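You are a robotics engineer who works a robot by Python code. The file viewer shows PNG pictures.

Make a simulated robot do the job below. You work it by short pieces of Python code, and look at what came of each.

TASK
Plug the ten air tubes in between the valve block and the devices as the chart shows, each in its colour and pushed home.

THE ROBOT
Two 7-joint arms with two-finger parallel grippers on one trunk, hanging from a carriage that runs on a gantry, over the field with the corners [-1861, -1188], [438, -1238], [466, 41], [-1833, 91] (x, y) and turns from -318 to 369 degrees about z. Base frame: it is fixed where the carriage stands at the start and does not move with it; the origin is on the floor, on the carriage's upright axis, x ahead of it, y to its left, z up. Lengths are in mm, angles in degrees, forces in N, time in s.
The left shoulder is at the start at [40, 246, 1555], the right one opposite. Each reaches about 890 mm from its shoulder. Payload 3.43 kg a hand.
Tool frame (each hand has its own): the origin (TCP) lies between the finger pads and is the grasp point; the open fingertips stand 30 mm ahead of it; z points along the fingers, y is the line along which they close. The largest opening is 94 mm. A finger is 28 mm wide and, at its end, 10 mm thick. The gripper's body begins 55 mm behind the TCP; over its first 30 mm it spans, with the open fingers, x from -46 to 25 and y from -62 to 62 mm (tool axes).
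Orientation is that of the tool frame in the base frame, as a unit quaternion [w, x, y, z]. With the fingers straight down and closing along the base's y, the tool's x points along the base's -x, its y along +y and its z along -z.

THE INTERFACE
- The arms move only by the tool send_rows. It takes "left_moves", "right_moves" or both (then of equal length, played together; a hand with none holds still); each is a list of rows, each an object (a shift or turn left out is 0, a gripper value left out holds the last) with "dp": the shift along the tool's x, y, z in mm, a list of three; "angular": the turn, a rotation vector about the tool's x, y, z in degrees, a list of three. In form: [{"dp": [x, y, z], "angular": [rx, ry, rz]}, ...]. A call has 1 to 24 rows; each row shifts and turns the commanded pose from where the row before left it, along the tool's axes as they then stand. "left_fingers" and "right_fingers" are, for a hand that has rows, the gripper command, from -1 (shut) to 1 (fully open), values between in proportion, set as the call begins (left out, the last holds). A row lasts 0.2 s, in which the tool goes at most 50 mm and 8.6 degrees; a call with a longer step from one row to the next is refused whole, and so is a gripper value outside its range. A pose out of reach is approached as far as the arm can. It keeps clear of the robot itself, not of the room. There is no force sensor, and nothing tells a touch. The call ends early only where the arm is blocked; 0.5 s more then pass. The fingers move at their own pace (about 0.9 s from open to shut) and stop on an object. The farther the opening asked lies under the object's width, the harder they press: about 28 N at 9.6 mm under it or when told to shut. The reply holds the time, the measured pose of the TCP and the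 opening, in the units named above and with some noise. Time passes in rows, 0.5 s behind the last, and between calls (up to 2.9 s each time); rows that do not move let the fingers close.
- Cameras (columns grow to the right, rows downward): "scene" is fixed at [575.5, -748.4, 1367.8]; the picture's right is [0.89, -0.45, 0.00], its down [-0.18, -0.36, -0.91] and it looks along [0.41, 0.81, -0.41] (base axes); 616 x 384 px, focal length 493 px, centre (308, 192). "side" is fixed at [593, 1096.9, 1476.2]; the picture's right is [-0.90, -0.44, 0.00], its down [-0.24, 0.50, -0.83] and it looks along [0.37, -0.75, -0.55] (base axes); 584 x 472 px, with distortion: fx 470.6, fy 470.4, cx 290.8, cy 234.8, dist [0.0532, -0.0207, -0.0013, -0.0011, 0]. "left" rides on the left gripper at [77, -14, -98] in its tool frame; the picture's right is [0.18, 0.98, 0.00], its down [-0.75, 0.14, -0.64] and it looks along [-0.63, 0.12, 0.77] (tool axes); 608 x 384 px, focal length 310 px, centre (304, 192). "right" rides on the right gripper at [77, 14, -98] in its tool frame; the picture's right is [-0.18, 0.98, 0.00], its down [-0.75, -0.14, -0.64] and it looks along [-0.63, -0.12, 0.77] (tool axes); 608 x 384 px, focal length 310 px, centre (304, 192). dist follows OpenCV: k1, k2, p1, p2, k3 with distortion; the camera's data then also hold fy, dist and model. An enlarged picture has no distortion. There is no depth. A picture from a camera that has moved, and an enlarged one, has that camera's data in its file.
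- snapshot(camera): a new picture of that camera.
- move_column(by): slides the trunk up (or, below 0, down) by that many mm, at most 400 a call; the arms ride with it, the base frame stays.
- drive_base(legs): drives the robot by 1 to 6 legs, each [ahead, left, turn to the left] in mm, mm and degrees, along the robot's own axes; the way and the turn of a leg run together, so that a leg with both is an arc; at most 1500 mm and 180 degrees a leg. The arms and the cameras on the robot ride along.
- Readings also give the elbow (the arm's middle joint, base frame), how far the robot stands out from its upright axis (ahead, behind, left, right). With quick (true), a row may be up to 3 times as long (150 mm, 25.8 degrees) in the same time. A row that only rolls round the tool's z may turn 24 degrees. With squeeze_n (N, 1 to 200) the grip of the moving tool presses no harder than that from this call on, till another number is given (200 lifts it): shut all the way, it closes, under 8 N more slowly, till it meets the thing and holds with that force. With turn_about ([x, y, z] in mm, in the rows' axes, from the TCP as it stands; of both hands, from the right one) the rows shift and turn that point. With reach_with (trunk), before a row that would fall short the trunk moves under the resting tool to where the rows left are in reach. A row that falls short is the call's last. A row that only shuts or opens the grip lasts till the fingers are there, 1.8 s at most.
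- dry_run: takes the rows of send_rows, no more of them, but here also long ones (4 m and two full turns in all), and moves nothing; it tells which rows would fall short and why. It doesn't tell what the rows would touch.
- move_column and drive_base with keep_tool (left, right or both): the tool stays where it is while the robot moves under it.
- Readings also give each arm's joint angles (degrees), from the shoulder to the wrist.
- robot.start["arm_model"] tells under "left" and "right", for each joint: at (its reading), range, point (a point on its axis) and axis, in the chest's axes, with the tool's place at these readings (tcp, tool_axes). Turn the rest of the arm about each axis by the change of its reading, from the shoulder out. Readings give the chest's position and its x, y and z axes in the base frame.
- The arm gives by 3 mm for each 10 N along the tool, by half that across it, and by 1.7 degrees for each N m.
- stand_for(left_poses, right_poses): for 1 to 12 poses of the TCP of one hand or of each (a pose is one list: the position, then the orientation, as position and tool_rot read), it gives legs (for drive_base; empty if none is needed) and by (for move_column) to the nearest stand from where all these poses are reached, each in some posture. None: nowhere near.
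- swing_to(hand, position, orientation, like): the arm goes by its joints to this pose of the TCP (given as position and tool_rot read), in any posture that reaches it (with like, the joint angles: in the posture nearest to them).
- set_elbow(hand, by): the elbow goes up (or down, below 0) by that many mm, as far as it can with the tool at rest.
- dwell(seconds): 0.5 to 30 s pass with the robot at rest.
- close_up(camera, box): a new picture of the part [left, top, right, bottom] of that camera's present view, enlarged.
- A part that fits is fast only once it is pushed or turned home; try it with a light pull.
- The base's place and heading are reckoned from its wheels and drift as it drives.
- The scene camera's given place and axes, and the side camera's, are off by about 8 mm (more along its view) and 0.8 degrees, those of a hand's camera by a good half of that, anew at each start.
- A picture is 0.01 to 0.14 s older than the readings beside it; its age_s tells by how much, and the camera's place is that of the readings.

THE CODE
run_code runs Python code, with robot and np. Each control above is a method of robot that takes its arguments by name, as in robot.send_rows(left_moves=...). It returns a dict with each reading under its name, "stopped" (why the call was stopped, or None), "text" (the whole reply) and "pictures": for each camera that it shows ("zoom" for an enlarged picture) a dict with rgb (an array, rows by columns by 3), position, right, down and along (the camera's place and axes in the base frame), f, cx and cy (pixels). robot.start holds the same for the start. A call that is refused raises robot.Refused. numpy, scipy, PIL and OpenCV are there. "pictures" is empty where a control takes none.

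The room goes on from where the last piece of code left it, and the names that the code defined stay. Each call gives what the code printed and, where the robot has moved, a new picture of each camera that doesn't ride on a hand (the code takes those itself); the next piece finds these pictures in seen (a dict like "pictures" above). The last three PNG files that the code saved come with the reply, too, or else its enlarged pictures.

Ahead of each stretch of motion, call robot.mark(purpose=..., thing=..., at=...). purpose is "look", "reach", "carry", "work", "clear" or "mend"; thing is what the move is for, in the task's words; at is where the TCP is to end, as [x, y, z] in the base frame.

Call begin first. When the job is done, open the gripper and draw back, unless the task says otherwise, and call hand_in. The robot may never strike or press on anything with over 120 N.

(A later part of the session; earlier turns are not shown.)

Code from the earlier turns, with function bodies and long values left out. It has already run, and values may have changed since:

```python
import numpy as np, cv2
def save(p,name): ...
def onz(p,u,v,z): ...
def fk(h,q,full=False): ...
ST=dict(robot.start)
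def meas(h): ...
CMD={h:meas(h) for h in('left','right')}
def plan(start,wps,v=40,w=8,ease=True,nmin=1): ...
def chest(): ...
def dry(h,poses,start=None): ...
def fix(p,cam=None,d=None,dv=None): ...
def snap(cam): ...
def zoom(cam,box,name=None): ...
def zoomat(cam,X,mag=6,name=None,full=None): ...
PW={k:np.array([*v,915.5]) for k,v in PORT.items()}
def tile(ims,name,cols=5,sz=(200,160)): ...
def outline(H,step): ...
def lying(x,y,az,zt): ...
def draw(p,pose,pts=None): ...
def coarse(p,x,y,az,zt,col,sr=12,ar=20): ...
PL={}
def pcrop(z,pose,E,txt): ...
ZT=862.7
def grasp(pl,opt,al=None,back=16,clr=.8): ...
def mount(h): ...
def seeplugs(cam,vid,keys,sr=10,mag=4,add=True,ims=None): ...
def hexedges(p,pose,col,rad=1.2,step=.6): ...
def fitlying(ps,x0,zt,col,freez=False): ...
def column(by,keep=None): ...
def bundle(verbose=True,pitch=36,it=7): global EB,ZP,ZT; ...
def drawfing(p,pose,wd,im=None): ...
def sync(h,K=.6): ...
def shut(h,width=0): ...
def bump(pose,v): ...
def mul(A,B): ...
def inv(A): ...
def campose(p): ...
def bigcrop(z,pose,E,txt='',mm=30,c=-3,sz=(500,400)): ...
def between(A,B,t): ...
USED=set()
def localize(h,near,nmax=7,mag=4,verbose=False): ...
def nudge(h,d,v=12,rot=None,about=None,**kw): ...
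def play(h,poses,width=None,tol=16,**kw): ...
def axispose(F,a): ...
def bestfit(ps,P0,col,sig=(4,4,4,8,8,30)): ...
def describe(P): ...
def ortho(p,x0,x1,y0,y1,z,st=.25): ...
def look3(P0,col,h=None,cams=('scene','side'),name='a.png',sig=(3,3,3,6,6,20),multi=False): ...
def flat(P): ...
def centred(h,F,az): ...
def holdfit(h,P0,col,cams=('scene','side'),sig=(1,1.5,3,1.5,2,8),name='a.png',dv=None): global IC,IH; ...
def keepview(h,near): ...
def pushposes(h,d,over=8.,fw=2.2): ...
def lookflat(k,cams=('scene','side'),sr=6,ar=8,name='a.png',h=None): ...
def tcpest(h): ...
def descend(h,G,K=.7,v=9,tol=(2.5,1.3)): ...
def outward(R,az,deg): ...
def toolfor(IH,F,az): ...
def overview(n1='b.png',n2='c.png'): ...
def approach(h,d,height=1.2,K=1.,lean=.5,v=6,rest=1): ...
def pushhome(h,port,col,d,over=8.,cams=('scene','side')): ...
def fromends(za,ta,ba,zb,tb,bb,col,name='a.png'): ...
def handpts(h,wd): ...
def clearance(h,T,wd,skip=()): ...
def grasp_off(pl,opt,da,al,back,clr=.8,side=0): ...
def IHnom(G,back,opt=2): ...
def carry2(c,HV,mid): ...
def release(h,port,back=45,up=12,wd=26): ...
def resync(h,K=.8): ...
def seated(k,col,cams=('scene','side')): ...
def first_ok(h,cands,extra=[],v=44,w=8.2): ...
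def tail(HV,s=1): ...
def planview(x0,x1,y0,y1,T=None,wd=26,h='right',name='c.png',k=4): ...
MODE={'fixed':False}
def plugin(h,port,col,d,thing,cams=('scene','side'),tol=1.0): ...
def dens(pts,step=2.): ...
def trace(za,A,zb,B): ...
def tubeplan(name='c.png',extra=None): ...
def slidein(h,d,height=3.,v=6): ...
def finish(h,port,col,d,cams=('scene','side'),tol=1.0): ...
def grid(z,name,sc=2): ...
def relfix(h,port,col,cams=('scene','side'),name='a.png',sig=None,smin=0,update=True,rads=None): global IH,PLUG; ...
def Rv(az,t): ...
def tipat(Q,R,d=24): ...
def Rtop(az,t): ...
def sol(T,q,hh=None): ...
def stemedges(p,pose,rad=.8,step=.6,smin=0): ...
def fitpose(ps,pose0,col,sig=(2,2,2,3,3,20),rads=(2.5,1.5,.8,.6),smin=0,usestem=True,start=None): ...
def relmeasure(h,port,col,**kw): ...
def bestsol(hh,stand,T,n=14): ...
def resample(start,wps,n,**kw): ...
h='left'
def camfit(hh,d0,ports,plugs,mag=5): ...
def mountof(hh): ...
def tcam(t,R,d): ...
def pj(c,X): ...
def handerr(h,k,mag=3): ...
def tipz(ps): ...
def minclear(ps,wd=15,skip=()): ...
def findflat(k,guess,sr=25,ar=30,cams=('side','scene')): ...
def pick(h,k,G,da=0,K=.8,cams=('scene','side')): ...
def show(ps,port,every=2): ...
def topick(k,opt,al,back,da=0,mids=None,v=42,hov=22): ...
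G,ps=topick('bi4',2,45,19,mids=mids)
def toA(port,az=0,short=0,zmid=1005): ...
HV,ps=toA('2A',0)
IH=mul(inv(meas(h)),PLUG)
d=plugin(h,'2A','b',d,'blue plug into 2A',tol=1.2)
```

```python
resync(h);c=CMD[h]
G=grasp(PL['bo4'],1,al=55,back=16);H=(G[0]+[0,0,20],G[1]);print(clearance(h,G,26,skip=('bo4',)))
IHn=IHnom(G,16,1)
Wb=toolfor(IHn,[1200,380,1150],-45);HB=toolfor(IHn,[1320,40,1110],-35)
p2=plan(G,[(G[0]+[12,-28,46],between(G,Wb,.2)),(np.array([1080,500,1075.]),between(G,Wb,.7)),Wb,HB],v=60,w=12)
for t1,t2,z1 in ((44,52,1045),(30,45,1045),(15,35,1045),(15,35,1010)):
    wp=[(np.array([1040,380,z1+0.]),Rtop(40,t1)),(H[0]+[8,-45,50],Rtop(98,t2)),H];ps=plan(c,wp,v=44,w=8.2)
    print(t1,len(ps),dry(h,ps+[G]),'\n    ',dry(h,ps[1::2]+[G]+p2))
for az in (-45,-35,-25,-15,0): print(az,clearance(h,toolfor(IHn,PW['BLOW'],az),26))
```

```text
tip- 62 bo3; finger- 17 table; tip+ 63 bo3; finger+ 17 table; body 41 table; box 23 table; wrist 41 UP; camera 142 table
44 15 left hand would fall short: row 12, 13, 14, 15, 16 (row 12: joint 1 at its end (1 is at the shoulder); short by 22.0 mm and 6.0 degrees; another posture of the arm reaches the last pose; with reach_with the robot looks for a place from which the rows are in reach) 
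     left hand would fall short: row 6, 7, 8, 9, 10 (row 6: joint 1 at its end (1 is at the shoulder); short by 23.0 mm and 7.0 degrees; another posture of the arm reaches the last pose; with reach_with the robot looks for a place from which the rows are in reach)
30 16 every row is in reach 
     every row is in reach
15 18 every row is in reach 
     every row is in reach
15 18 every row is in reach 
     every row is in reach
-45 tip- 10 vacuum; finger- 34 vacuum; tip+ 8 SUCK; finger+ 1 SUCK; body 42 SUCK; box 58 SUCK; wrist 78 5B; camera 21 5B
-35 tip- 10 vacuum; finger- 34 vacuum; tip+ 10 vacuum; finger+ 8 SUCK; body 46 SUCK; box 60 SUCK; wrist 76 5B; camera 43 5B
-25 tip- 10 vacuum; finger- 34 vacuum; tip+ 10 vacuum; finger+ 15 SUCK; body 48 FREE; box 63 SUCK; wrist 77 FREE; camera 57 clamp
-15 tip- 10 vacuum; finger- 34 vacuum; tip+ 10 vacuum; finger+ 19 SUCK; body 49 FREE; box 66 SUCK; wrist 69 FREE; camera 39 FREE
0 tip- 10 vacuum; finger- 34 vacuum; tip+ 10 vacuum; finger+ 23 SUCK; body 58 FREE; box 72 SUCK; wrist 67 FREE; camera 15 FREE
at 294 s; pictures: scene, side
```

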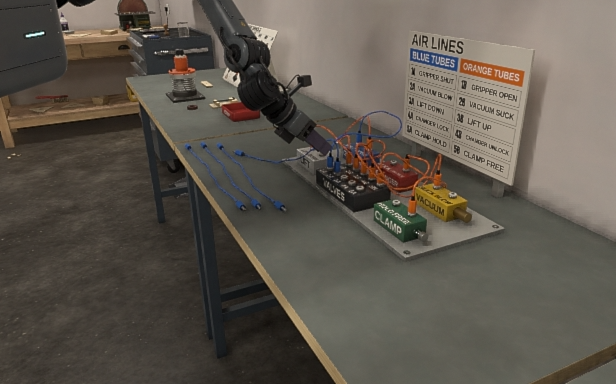

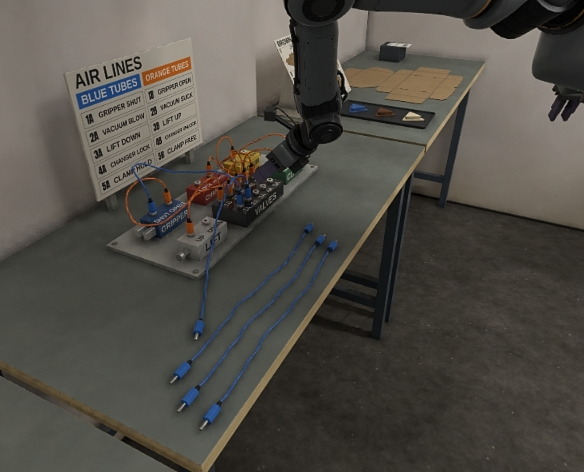

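```python
ps=first_ok(h,[[(np.array([1040,380,1045.]),Rtop(40,t1)),(H[0]+[8,-45,50],Rtop(98,t2)),H] for t1,t2 in((22,40),(15,35))],[G],v=44)
robot.mark(purpose='reach',thing='free plug of the blue 2A tube',at=G[0].round(1).tolist())
r=play(h,ps+[ps[-1]],width=26);print(tcpest(h)-CMD[h][0],handerr(h,'bo4')-CMD[h][0])
cpos,Rc=chest();p,R,Pj,A=fk(h,np.array(ST[h+'_joint angles']),True);print([(Rc@x+cpos).round().tolist() for x in Pj[3:]]);print(dry(h,[G]))
tile([zoom('scene',[220,80,350,190])['rgb'],zoom('side',[140,170,290,360])['rgb'],snap(h)['rgb']],'a.png',3,(560,420))
```

```text
0 17 every row is in reach
left t 298.8 at [1017.4  589.6  910.2] err [-1.71  1.32  1.01] rot [0.22, 0.12, 0.11] w 25.7 q [34.8, 63.6, -70.9, 32.3, -82.7, -34.1, 35.4]
[-1.68  0.83  1.24] [-2.45 -0.07  0.93]
[[888.0, 377.0, 1241.0], [1121.0, 424.0, 1085.0], [1084.0, 444.0, 1018.0], [1066.0, 485.0, 987.0]]
every row is in reach
at 299 s; pictures: scene, side, a.png
```

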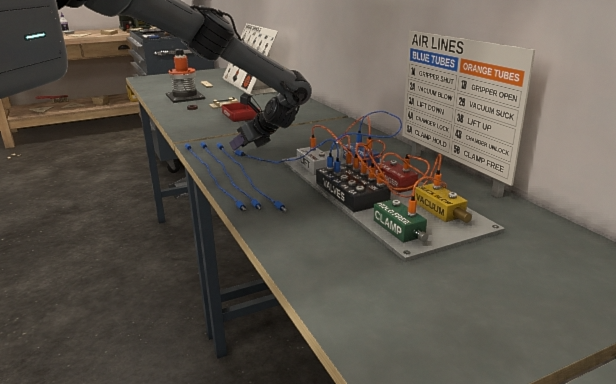

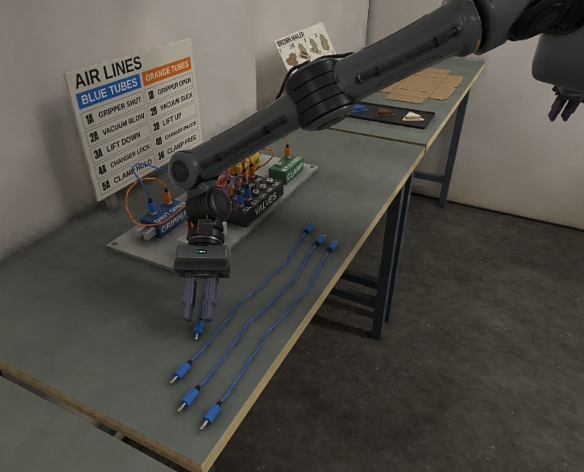

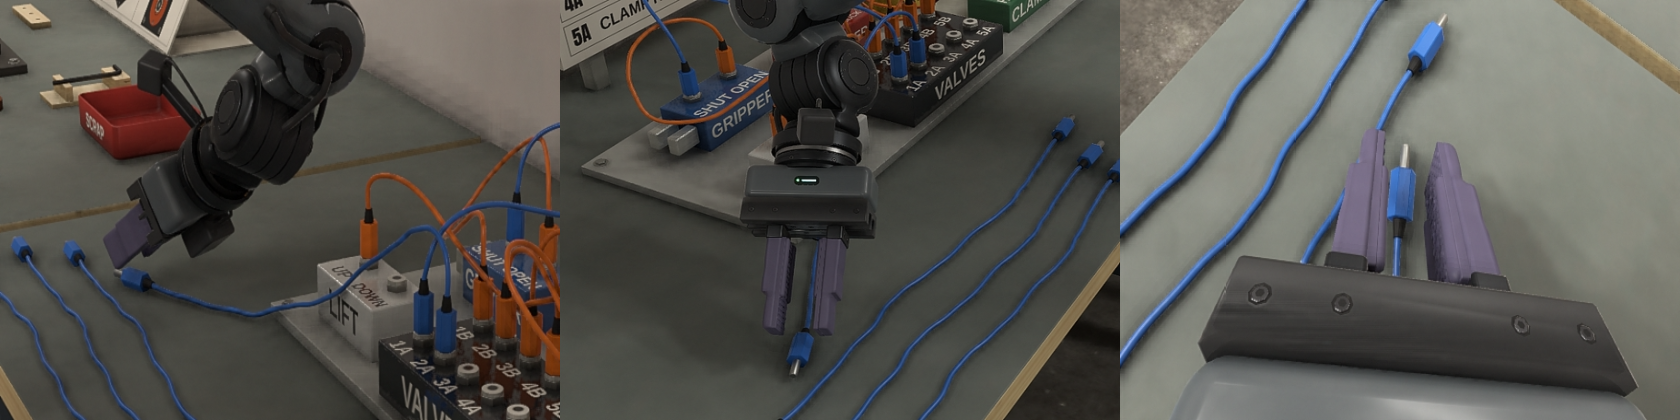

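```python
P=pick(h,'bo4',G)
c=CMD[h]
Wb=toolfor(IH,[1215,360,1165],-50);Wc=toolfor(IH,[1310,170,1165],-40);HB=toolfor(IH,[1325,-5,1100],-28)
cands=[[(c[0]+[12,-28,46],between(c,Wb,f1)),(np.array([1085,500,1080.]),between(c,Wb,f2)),Wb,Wc,HB] for f1,f2 in((.2,.7),(.3,.85),(.12,.55))]
ps=first_ok(h,cands,[toolfor(IH,PW['BLOW']+[0,0,-8],-25)],v=44)
if ps: show(ps,'2A')
```

```text
left t 299.8 at [1019.6  588.2  889.5] err [ 0.49 -0.08  0.31] rot [0.22, 0.12, 0.11] w 25.6 q [35.9, 57.5, -72.0, 20.9, -77.7, -33.6, 28.9]
  off: along -0.5 side 0.5 up 0.2
  by hand camera [ 0.47 -0.4  -0.6 ]
grip 300.8 14.7 [-0.01  1.02 -0.79]
front [1005.5   617.45  866.48] h 6.8 az 113.9 pitch 0.3 roll 2.2
  hand view off by [ 1.69  0.33  0.27  0.43 -0.88 -1.62]
  in tool [-0.2  -0.73 38.17] [0.57 0.01 0.82] 35.073623574675324
0 23 every row is in reach
[1003.  621.  876.] 373 | [1018.  588.  907.] 335 | [1038.  558.  949.] 308 | [1065.  526.  997.] 293 | [1104.  483. 1053.] 284 | [1156.  430. 1112.] 289 | [1213.  362. 1149.] 295 | [1261.  290. 1149.] 287 | [1299.  212. 1149.] 300 | [1315.  129. 1144.] 319 | [1323.   49. 1113.] 335 | [1325.   -5. 1084.] 351 | (52.0, 0, 'finger- 52 table')
at 301 s; pictures: scene, side, a.png
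```

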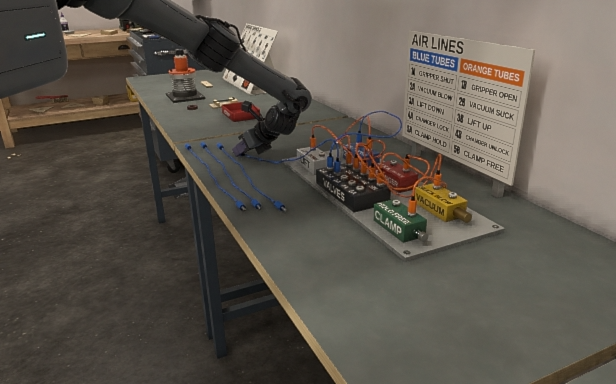

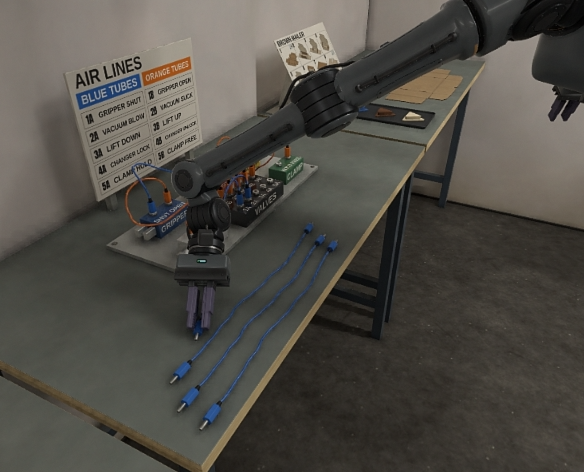

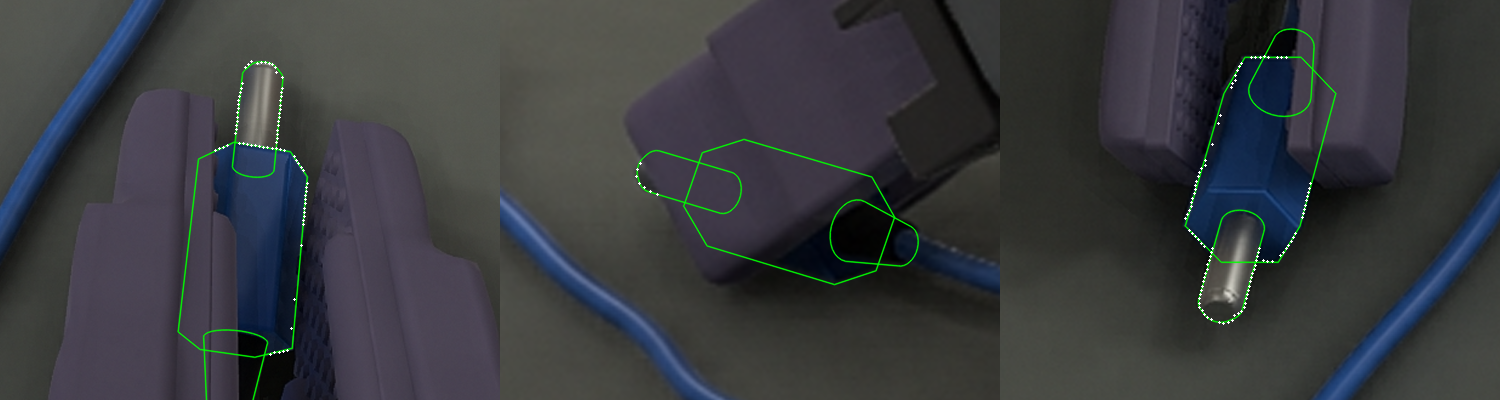

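```python
Wb=toolfor(IH,[1205,350,1165],-52);Wc=toolfor(IH,[1275,170,1150],-42);HB=toolfor(IH,[1280,15,1060],-30)
cands=[[(c[0]+[12,-28,46],between(c,Wb,f1)),(np.array([1085,500,1080.]),between(c,Wb,f2)),Wb,Wc,HB] for f1,f2 in((.2,.7),(.3,.85),(.12,.55))]
ps=first_ok(h,cands,[toolfor(IH,PW['BLOW']+[0,0,-8],-25)],v=44)
if ps:
    show(ps,'2A')
    robot.mark(purpose='carry',thing='blue plug of the 2A tube to VACUUM BLOW',at=toolfor(IH,PW['BLOW']+[0,0,24],-25)[0].round(1).tolist())
    r=play(h,ps)
    zoom('scene',[300,70,490,230],'b.png');zoom('side',[160,70,320,230],'c.png');save(snap(h),'a.png')
```

```text
0 23 every row is in reach
[1003.  621.  875.] 373 | [1017.  589.  906.] 336 | [1037.  560.  946.] 309 | [1063.  529.  993.] 294 | [1098.  487. 1046.] 284 | [1144.  434. 1104.] 284 | [1194.  367. 1146.] 290 | [1236.  291. 1147.] 275 | [1267.  214. 1140.] 275 | [1276.  133. 1124.] 281 | [1279.   62. 1082.] 284 | [1280.   15. 1044.] 294 | (51.0, 0, 'finger- 51 table')
left t 305.8 at [1258.9   27.2 1088.5] err [-2.07  0.96 -2.63] rot [-0.01, -0.0, -0.06] w 14.7 q [57.3, 56.4, -50.4, 74.1, -58.5, -26.7, 93.6]
at 306 s; pictures: scene, side, b.png, c.png, a.png
```

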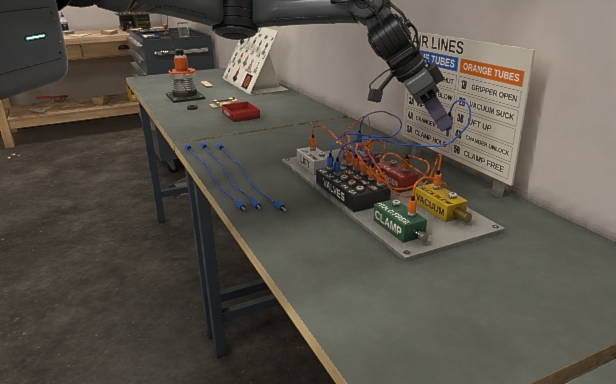

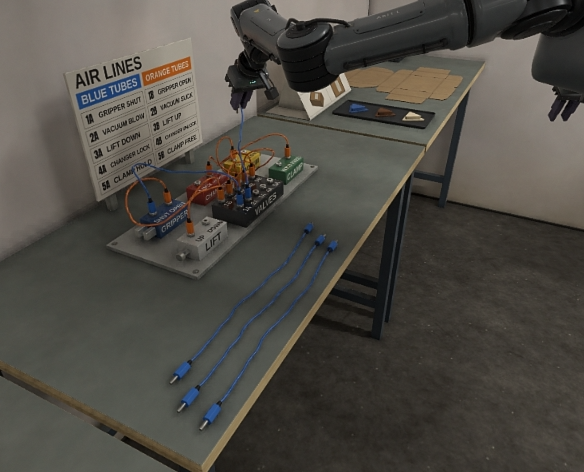

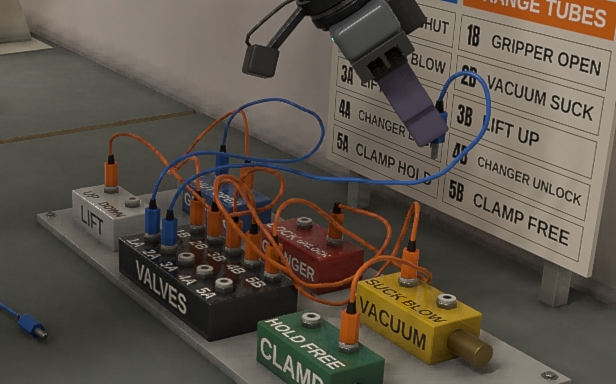

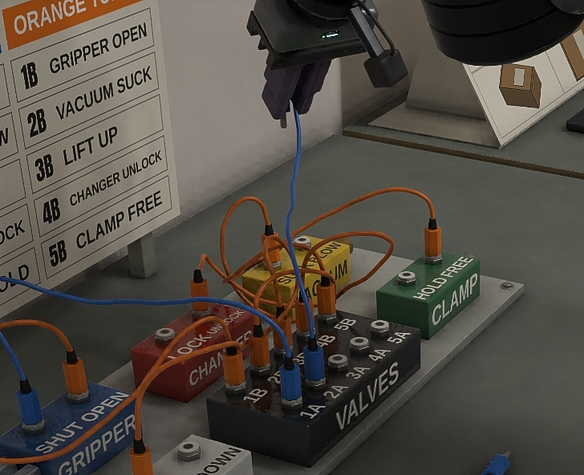

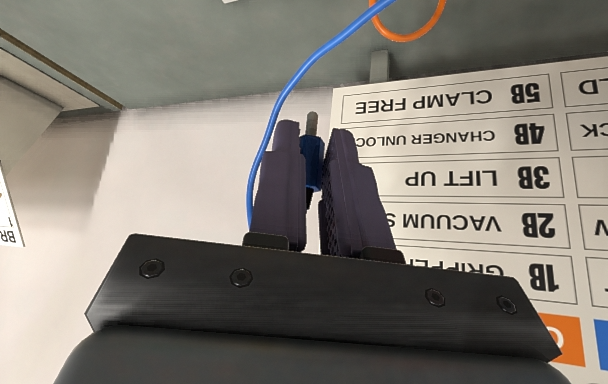

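```python
za=zoom('scene',[385,85,490,225]);zb=zoom('side',[205,90,300,185]);grid(za,'a.png');grid(zb,'b.png')
```

```text
at 306 s; pictures: a.png, b.png
```

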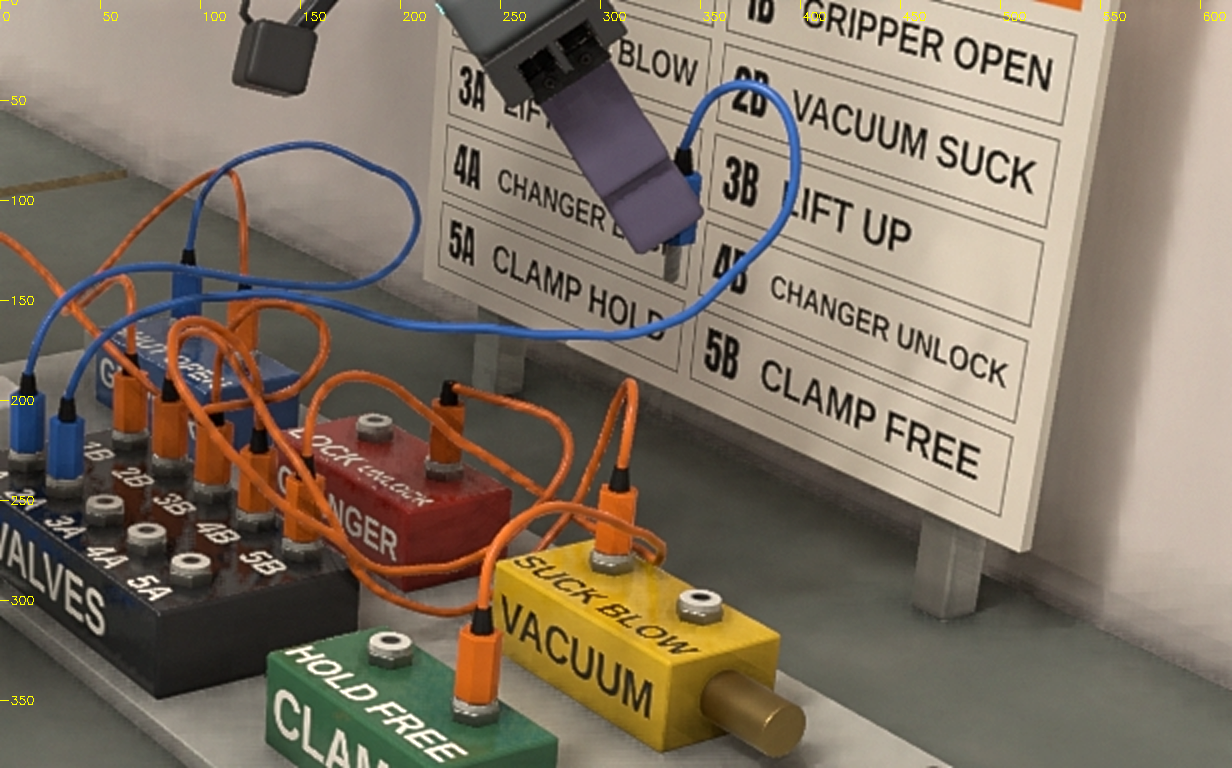

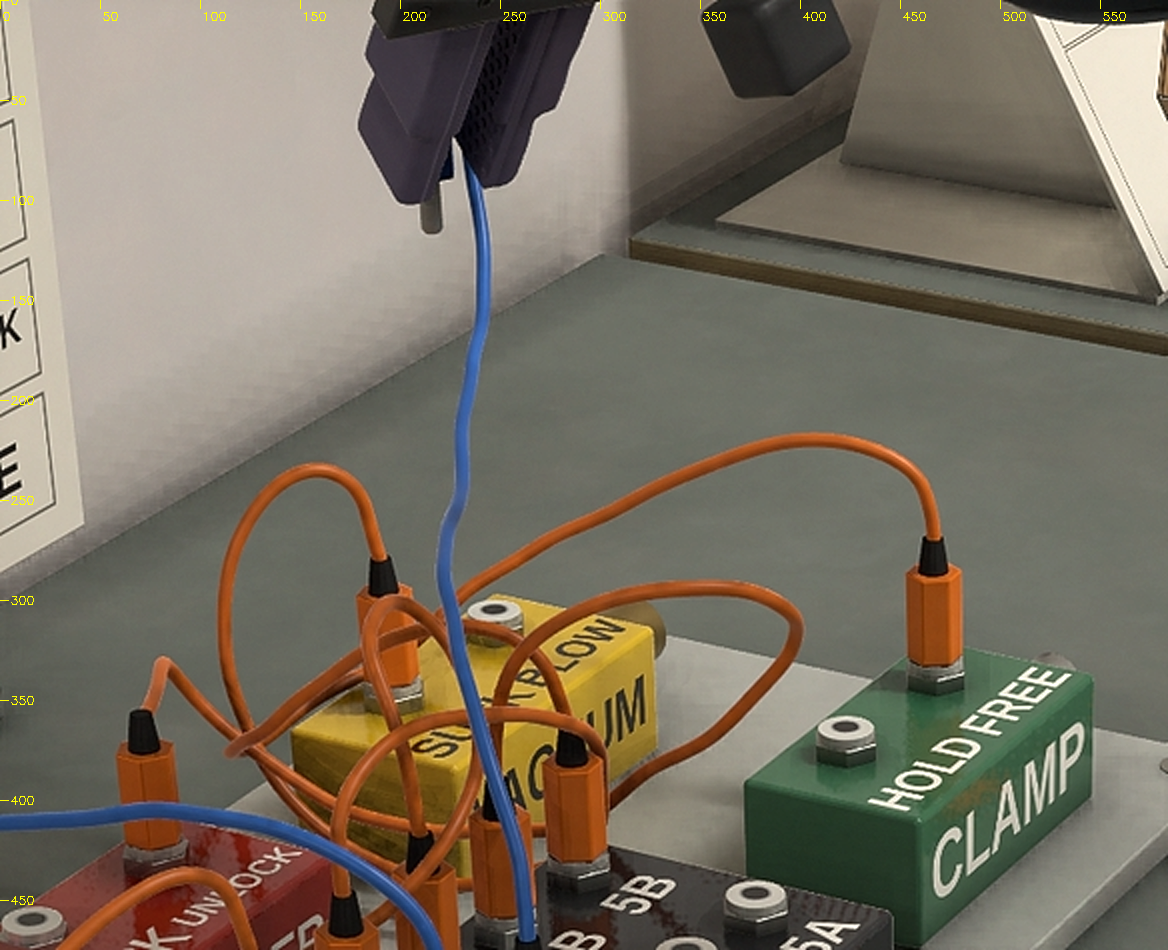

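```python
A=np.array([(68,395),(80,360),(120,325),(190,302),(280,295),(360,310),(440,326),(520,332),(600,335),(660,325),(710,297),(755,252),(785,208)])/2
B=np.array([(528,938),(522,880),(505,820),(485,750),(468,690),(452,620),(444,560),(458,505),(462,440),(468,380),(480,320),(484,250),(476,190),(468,165)])/2
X=trace(fix(za),A,fix(zb),B);print(np.c_[X[::4,:2],X[::4,2]-ZP].round(0).tolist());print(mul(meas(h),IH)[0])
A=np.array([(484,606),(490,570),(508,532),(540,511),(580,510),(620,522),(650,537),(660,550)])/2
B=np.array([(933,537),(925,495),(895,460),(840,441),(780,443),(700,470),(620,508),(550,540),(490,578),(450,608)])/2
X=trace(fix(za),A,fix(zb),B);print(np.c_[X[::4,:2],X[::4,2]-ZP].round(0).tolist())
```

```text
[[1131.0, 223.0, 38.0], [1134.0, 219.0, 53.0], [1143.0, 213.0, 65.0], [1152.0, 204.0, 74.0], [1162.0, 193.0, 81.0], [1172.0, 181.0, 86.0], [1181.0, 169.0, 90.0], [1190.0, 156.0, 92.0], [1198.0, 142.0, 93.0], [1205.0, 128.0, 93.0], [1212.0, 114.0, 92.0], [1220.0, 100.0, 92.0], [1228.0, 86.0, 92.0], [1236.0, 72.0, 94.0], [1243.0, 58.0, 95.0], [1250.0, 44.0, 98.0], [1257.0, 29.0, 101.0], [1263.0, 15.0, 105.0], [1269.0, 3.0, 113.0], [1276.0, -7.0, 123.0], [1285.0, -14.0, 135.0]]
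[1277.66   15.5  1057.37]
[[1153.0, -40.0, 39.0], [1158.0, -38.0, 54.0], [1170.0, -34.0, 62.0], [1186.0, -30.0, 63.0], [1201.0, -26.0, 59.0], [1214.0, -20.0, 53.0], [1227.0, -13.0, 47.0], [1239.0, -6.0, 40.0], [1253.0, -1.0, 32.0], [1266.0, -2.0, 24.0], [1276.0, 6.0, 15.0]]
at 306 s; pictures: none, as the robot has not moved
```

```python
resync(h,.7);MODE['nohand']=False;MODE['fixed']=False
HV=toolfor(IH,PW['BLOW']+[-7,-6,25],-20)
ps=plan(CMD[h],[toolfor(IH,PW['BLOW']+[-8,-6,75],-22),HV],v=22);print(dry(h,ps+[toolfor(IH,PW['BLOW']+[0,0,-8],-20)]),minclear(ps))
r=play(h,ps+[ps[-1]])
d=relmeasure(h,'BLOW','b',sig=(1.2,1.2,1.2,.5,.5,1.5),rads=(2,1.2,.8,.6))
zoom('scene',[385,125,490,225],'b.png');save(zoomat(h,PW['BLOW']+[0,0,15],1.6),'c.png')
```

```text
every row is in reach (33.0, 6, 'tip+ 33 vacuum')
left t 307.6 at [1255.2  -12.7  974.1] err [ 0.31 -1.27 -0.01] rot [0.27, -0.11, -0.13] w 14.7 q [50.8, 45.7, -54.9, 64.3, -42.9, -34.9, 94.4]
  hand [-6.65 -6.72  7.58] fixed [-8.76 -6.3   9.32] all [-8.62 -6.26  8.63] shift [ 2.   -0.44 -1.1  -0.31  0.39 -0.34] [47, 48, 25] lean [0.49 0.27]
at 308 s; pictures: scene, side, a.png, b.png, c.png
```

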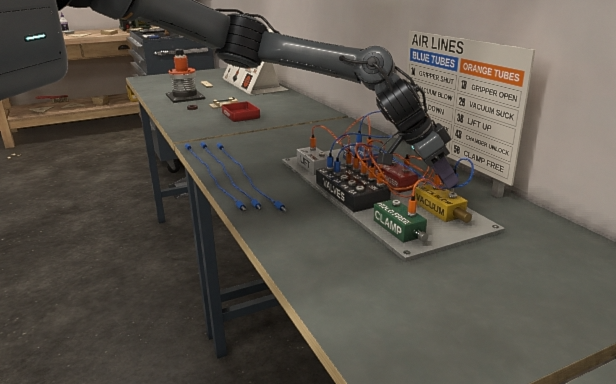

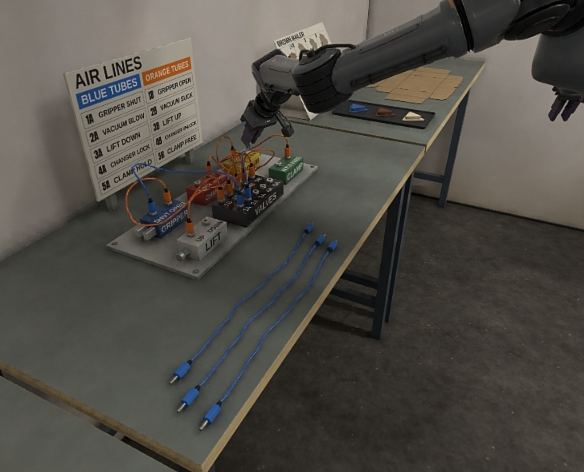

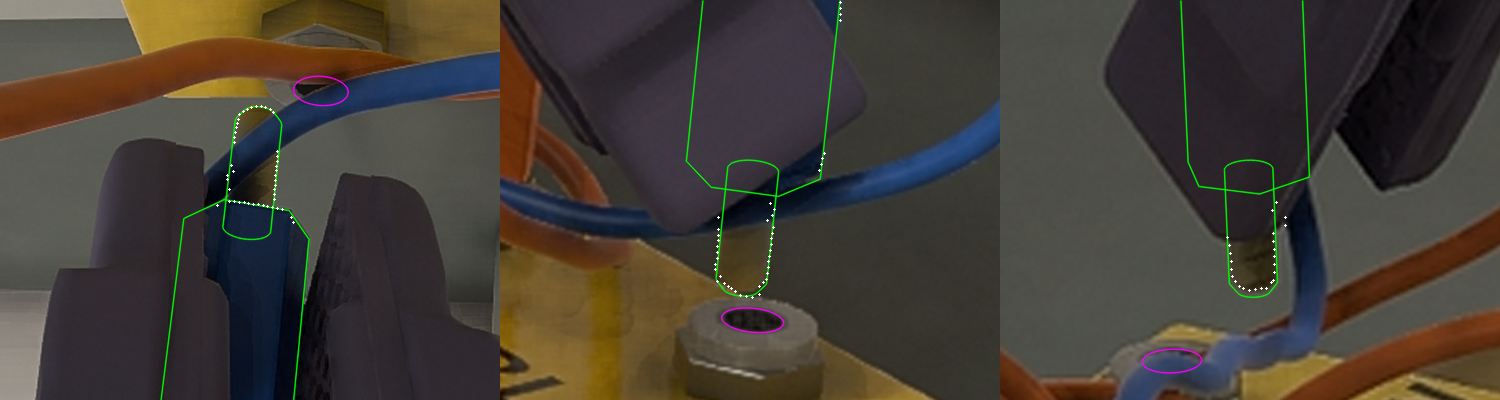

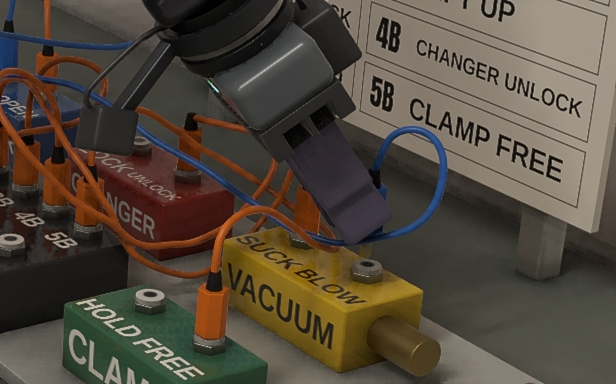

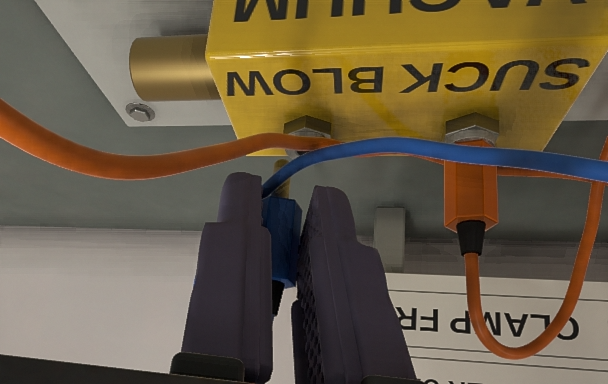

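```python
IH=mul(inv(meas(h)),PLUG);MODE['nohand']=True
d=np.array([-8.7,-6.3,9.])
robot.mark(purpose='work',thing='blue plug into VACUUM BLOW',at=(meas(h)[0]+[-d[0],-d[1],-d[2]-16]).round(1).tolist())
approach(h,d,height=3,K=.97,lean=0)
d=relmeasure(h,'BLOW','b');save(zoomat(h,PW['BLOW']+[0,0,15],2.6),'c.png')
```

```text
left t 308.5 at [1264.2   -5.9  969.4] err [ 0.88 -0.58  1.29] rot [0.24, -0.1, -0.02] w 14.7 q [51.1, 45.2, -55.1, 61.3, -41.7, -33.2, 92.4]
  fixed [ 0.85 -0.08  3.85] shift [-0.69 -0.44  0.08 -0.04  0.14 -0.05] [49, 20] lean [0.37 0.33]
at 309 s; pictures: scene, side, a.png, c.png
```

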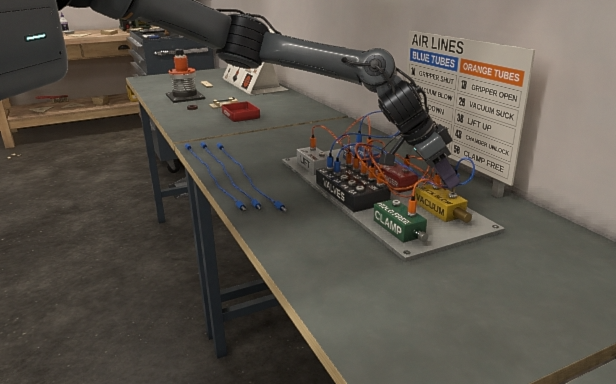

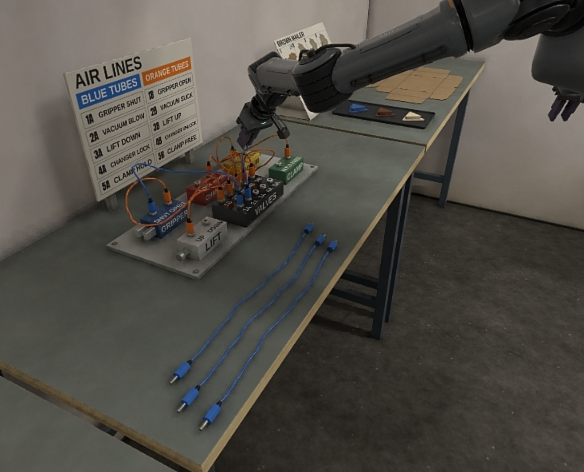

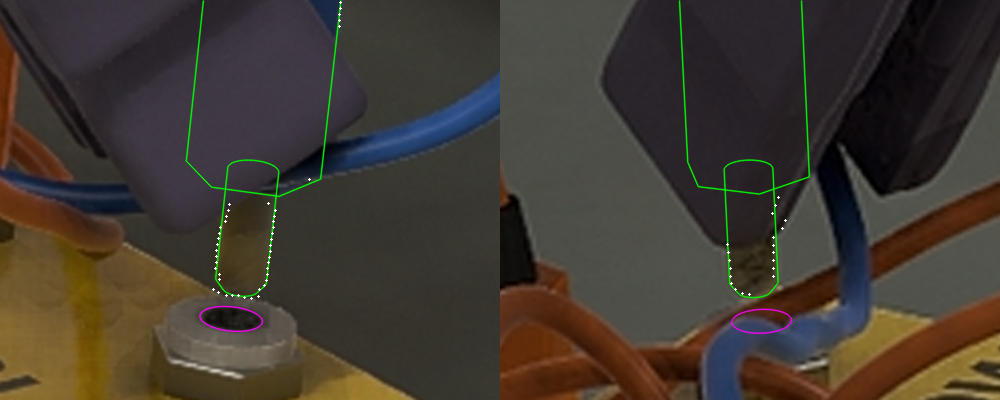

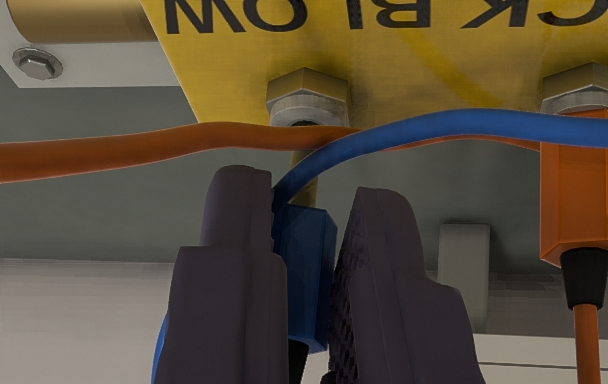

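```python
d=pushhome(h,'BLOW','b',d);print(d,USED);save(zoomat(h,PW['BLOW']+[0,0,10],3),'c.png')
```

```text
left t 309.4 at [1263.7   -6.3  960.2] err [ 1.14 -1.05  2.95] rot [0.19, -0.2, 0.09] w 14.7 q [50.4, 44.7, -55.4, 60.6, -40.1, -32.7, 91.6]
  entered: asked 10.9 went 9.3
  fixed [ 0.21 -0.13 -5.43] shift [-0.31 -0.18  0.21 -0.01  0.01  0.01] [10, 0] lean [0.58 0.2 ]
left t 310.8 at [1262.4   -5.7  949. ] err [-0.16 -0.45 10.31] rot [0.02, -0.54, 0.06] w 14.7 q [50.5, 44.3, -57.9, 59.4, -37.6, -31.5, 91.9]
  fixed [  0.22  -0.44 -16.41] shift [-1.56 -0.55  0.13 -0.03  0.1  -0.07] [10, 2] lean [0.83 0.08]
left t 311.6 at [1262.7   -5.8  949.2] err [ 0.14 -0.55  0.31] rot [0.19, 0.02, -0.17] w 14.7 q [50.9, 44.2, -57.6, 58.9, -38.5, -31.2, 91.6]
  fixed [  0.06  -0.5  -16.31] shift [-1.6  -0.56  0.01 -0.03  0.11 -0.06] [10, 2] lean [0.27 0.25]
HOME BLOW
[  0.06  -0.5  -16.31] {'UNLOCK', 'SUCK', 'OPEN', '2B', '2A', '3B', '1A', 'FREE', 'BLOW', '5B', 'UP', '1B', 'SHUT', '4B'}
at 312 s; pictures: scene, side, a.png, c.png
```

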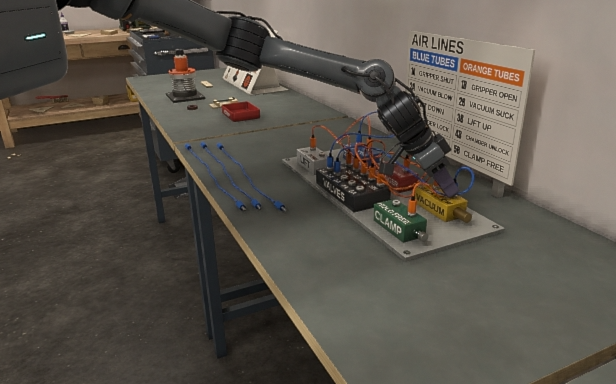

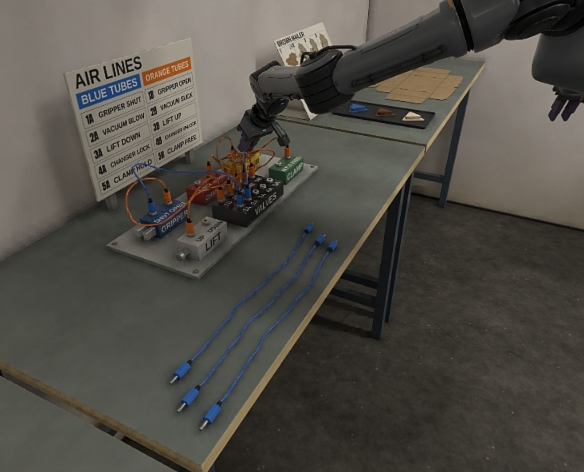

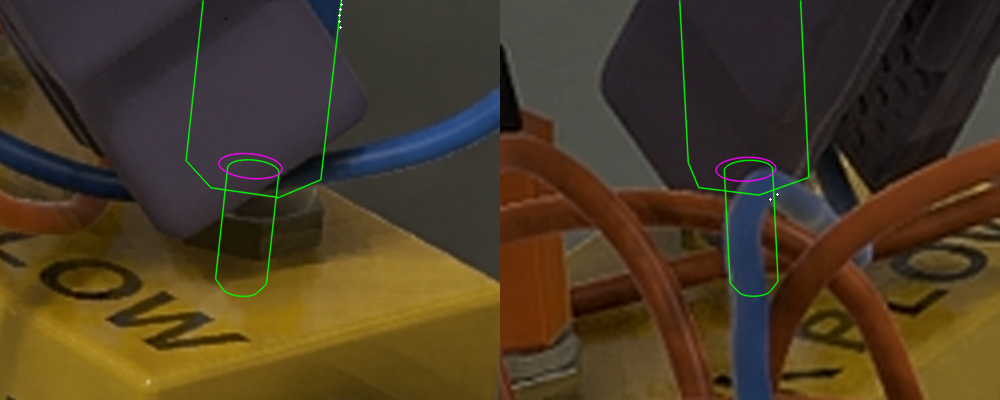

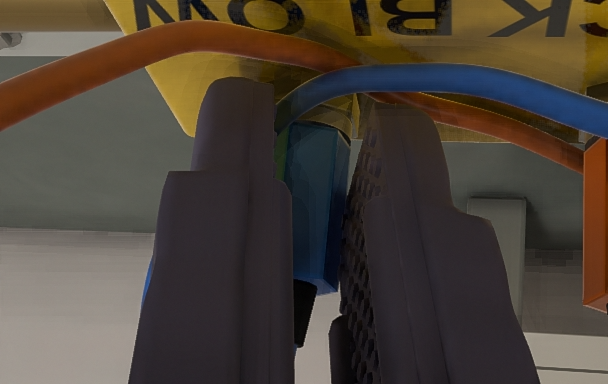

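```python
B=release(h,'BLOW',back=60,up=45,wd=25)
lookflat('bi3',sr=3,ar=6)
mids=[lambda c,H:[(np.array([1110,110,1085.]),between(c,H,.45)),(H[0]+[14,-6,66],between(c,H,.92))],
      lambda c,H:[(np.array([1110,110,1085.]),Rv(-45,22)),(H[0]+[14,-6,66],Rv(-80,36))]]
G,ps=topick('bi3',2,45,20,mids=mids)
if ps:
    IHn=IHnom(G,20,2);HV=toolfor(IHn,PW['4A']+[0,0,25],0)
    p2=plan(G,[(G[0]+[0,3,48],between(G,HV,.06)),(np.array([1035,190,1005.]),between(G,HV,.62)),HV],v=70,w=14);print(dry(h,ps[1::2]+[G]+p2))
```

```text
grip 312.4 25.4 [1.44 0.45 1.11]
  scene [970.54 199.82 -87.68] 0.69
  side [971.54 201.82 -83.68] 0.8
bi3 [971.64 200.75 -85.45 859.59] moved [ 0.1  -0.07  0.23] 0.47
tip- 16 bi2; finger- 11 bi2; tip+ 50 bi2; finger+ 21 table; body 45 bi2; box 77 bi2; wrist 84 table; camera 25 table
0 14 every row is in reach
(74.0, 0, 'tip+ 74 SUCK')
every row is in reach
at 312 s; pictures: scene, side, a.png
```

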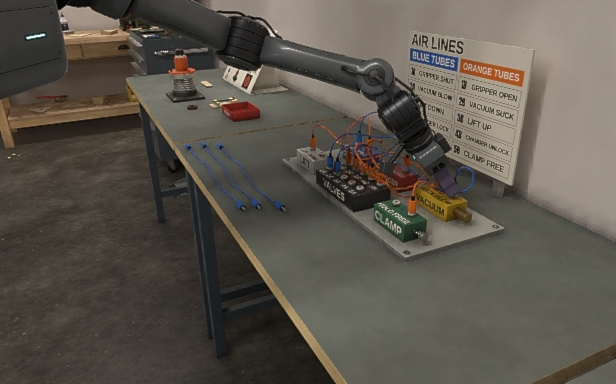

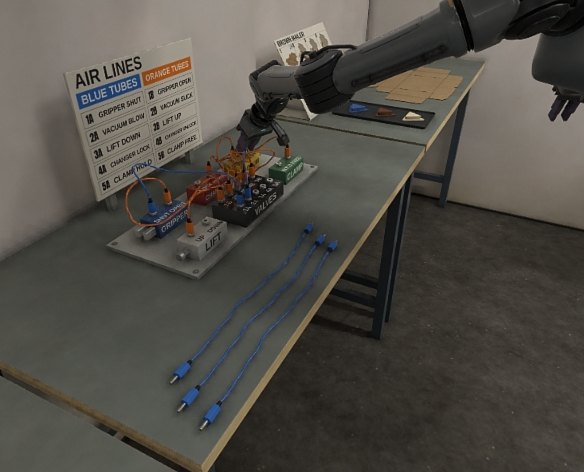

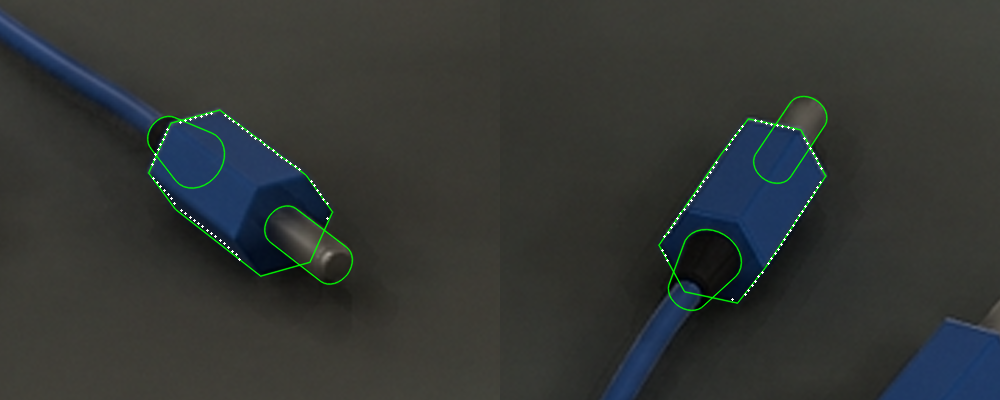

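```python
robot.mark(purpose='clear',thing='plug in VACUUM BLOW',at=ps[3][0].round(1).tolist())
r=play(h,ps[:4])
tile(seated('BLOW','b'),'a.png',2,(400,400));save(zoomat('scene',PW['BLOW']+[0,0,20],6),'b.png')
```

```text
left t 313.7 at [1197.2   33.1 1068.1] err [1.18 1.94 2.32] rot [-0.04, 0.04, 0.04] w 25.4 q [47.7, 64.2, -49.7, 91.3, -53.2, -28.0, 100.9]
BLOW face above collar 0.01 (sd 0.15) xy [ 0.23 -0.04] lean [-0.08  0.88]
at 314 s; pictures: scene, side, a.png, b.png
```

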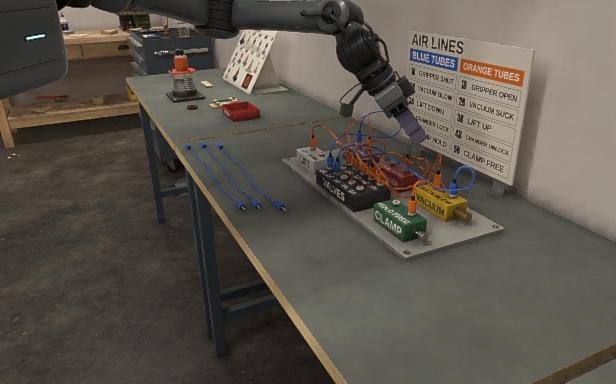

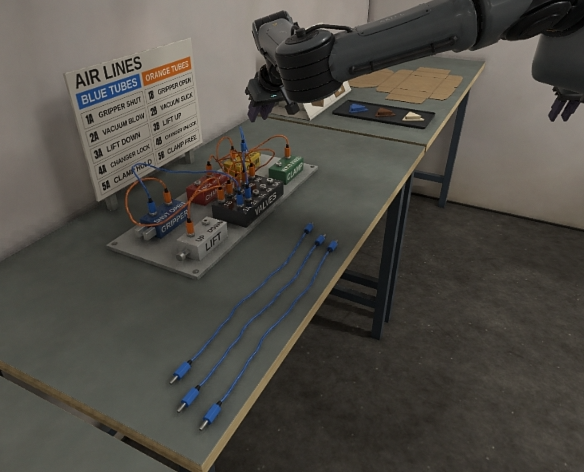

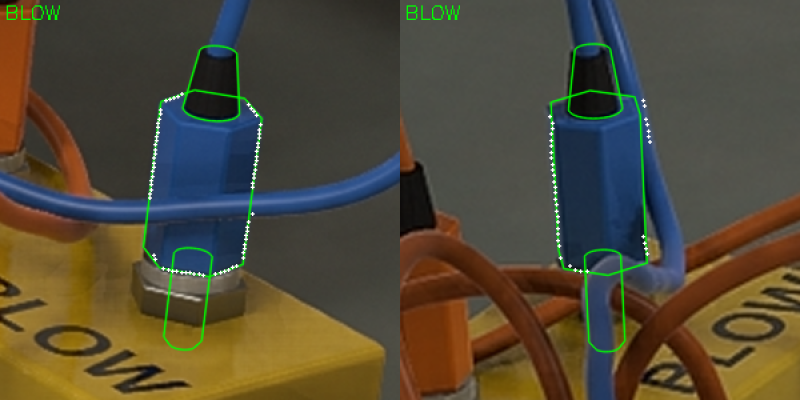

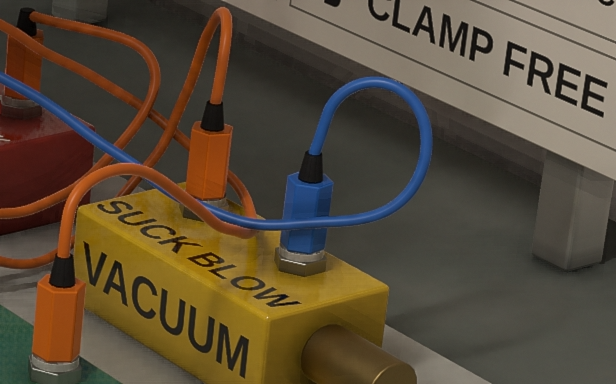

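```python
robot.mark(purpose='reach',thing='inner plug of the third blue tube',at=G[0].round(1).tolist())
r=play(h,ps[4:]+[ps[-1]]);e1=tcpest(h)-CMD[h][0];e2=handerr(h,'bi3')-CMD[h][0];print(e1,e2)
if np.linalg.norm(e1-e2)<2.5 and np.linalg.norm(e1)<7: P=pick(h,'bi3',G,K=.75)
```

```text
left t 316.4 at [969.6 232.2 915.9] err [0.45 0.24 2.27] rot [-0.12, 0.29, -0.03] w 25.4 q [14.2, 93.3, -78.0, 100.6, 6.7, 25.1, 50.5]
[0.77 0.55 2.72] [0.51 1.53 3.85]
left t 317.5 at [970.5 231.  890.7] err [ 1.35 -0.96 -0.93] rot [-0.12, 0.29, -0.03] w 25.4 q [13.6, 89.4, -78.2, 96.8, 7.1, 25.2, 49.5]
  off: along 1.6 side 1.3 up -0.5
  by hand camera [ 0.79 -2.44  0.03]
grip 318.7 14.5 [ 1.35 -0.66 -0.93]
front [972.11 200.39 866.77] h 7.1 az -84.5 pitch 0.3 roll 1.5
  hand view off by [ 0.06 -0.84 -0.59 -0.02  0.09 -1.92]
  in tool [-4.99 -0.72 38.8 ] [-0.71  0.02  0.7 ] -45.397704355284645
at 319 s; pictures: scene, side, a.png
```

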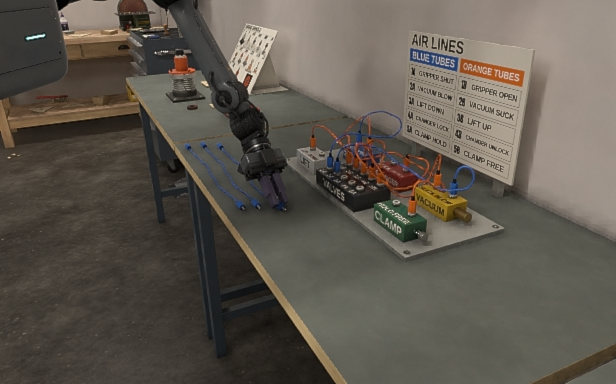

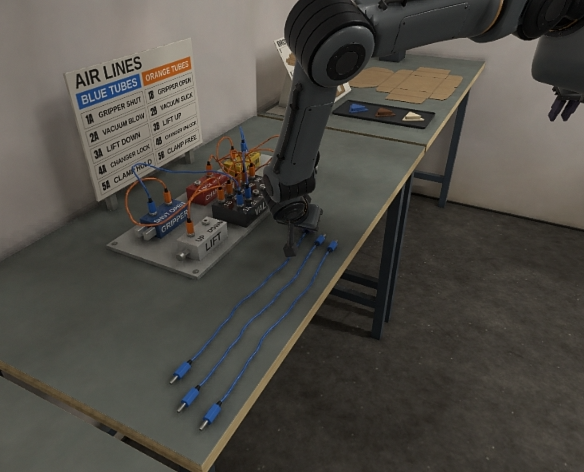

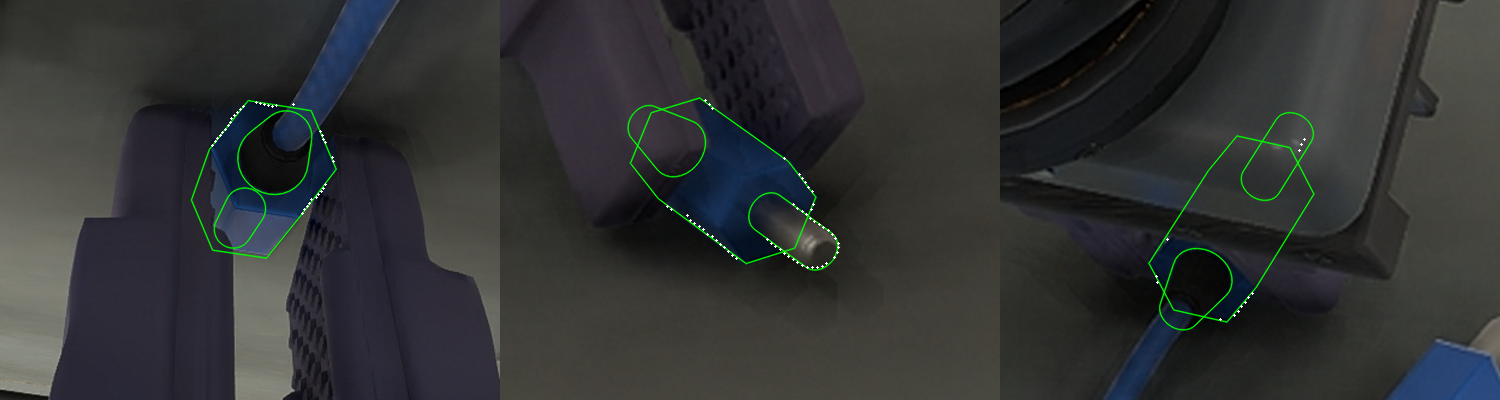

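```python
HV,ps=toA('4A',0)
if ps:
    robot.mark(purpose='carry',thing='blue plug to 4A',at=HV[0].round(1).tolist())
    r=play(h,ps+[ps[-1]])
    MODE['nohand']=True;d=relmeasure(h,'4A','b');overview()
```

```text
0 17 every row is in reach
(35.0, 15, 'tip+ 35 valve') [[972.0, 187.0, 891.0], [976.0, 190.0, 935.0], [998.0, 184.0, 951.0], [1031.0, 175.0, 956.0], [1067.0, 160.0, 953.0], [1119.0, 151.0, 942.0]]
left t 322.9 at [1104.2  151.7  973.1] err [ 0.29  0.73 -0.67] rot [-0.1, 0.01, 0.12] w 14.5 q [23.9, 77.0, -58.1, 111.5, -21.6, -57.9, -57.6]
  fixed [-0.04  0.33  8.84] shift [ 0.35 -0.72 -0.5  -0.06 -0.15 -0.  ] [44, 38] lean [ 0.14 -0.72]
at 323 s; pictures: scene, side, a.png, b.png, c.png
```

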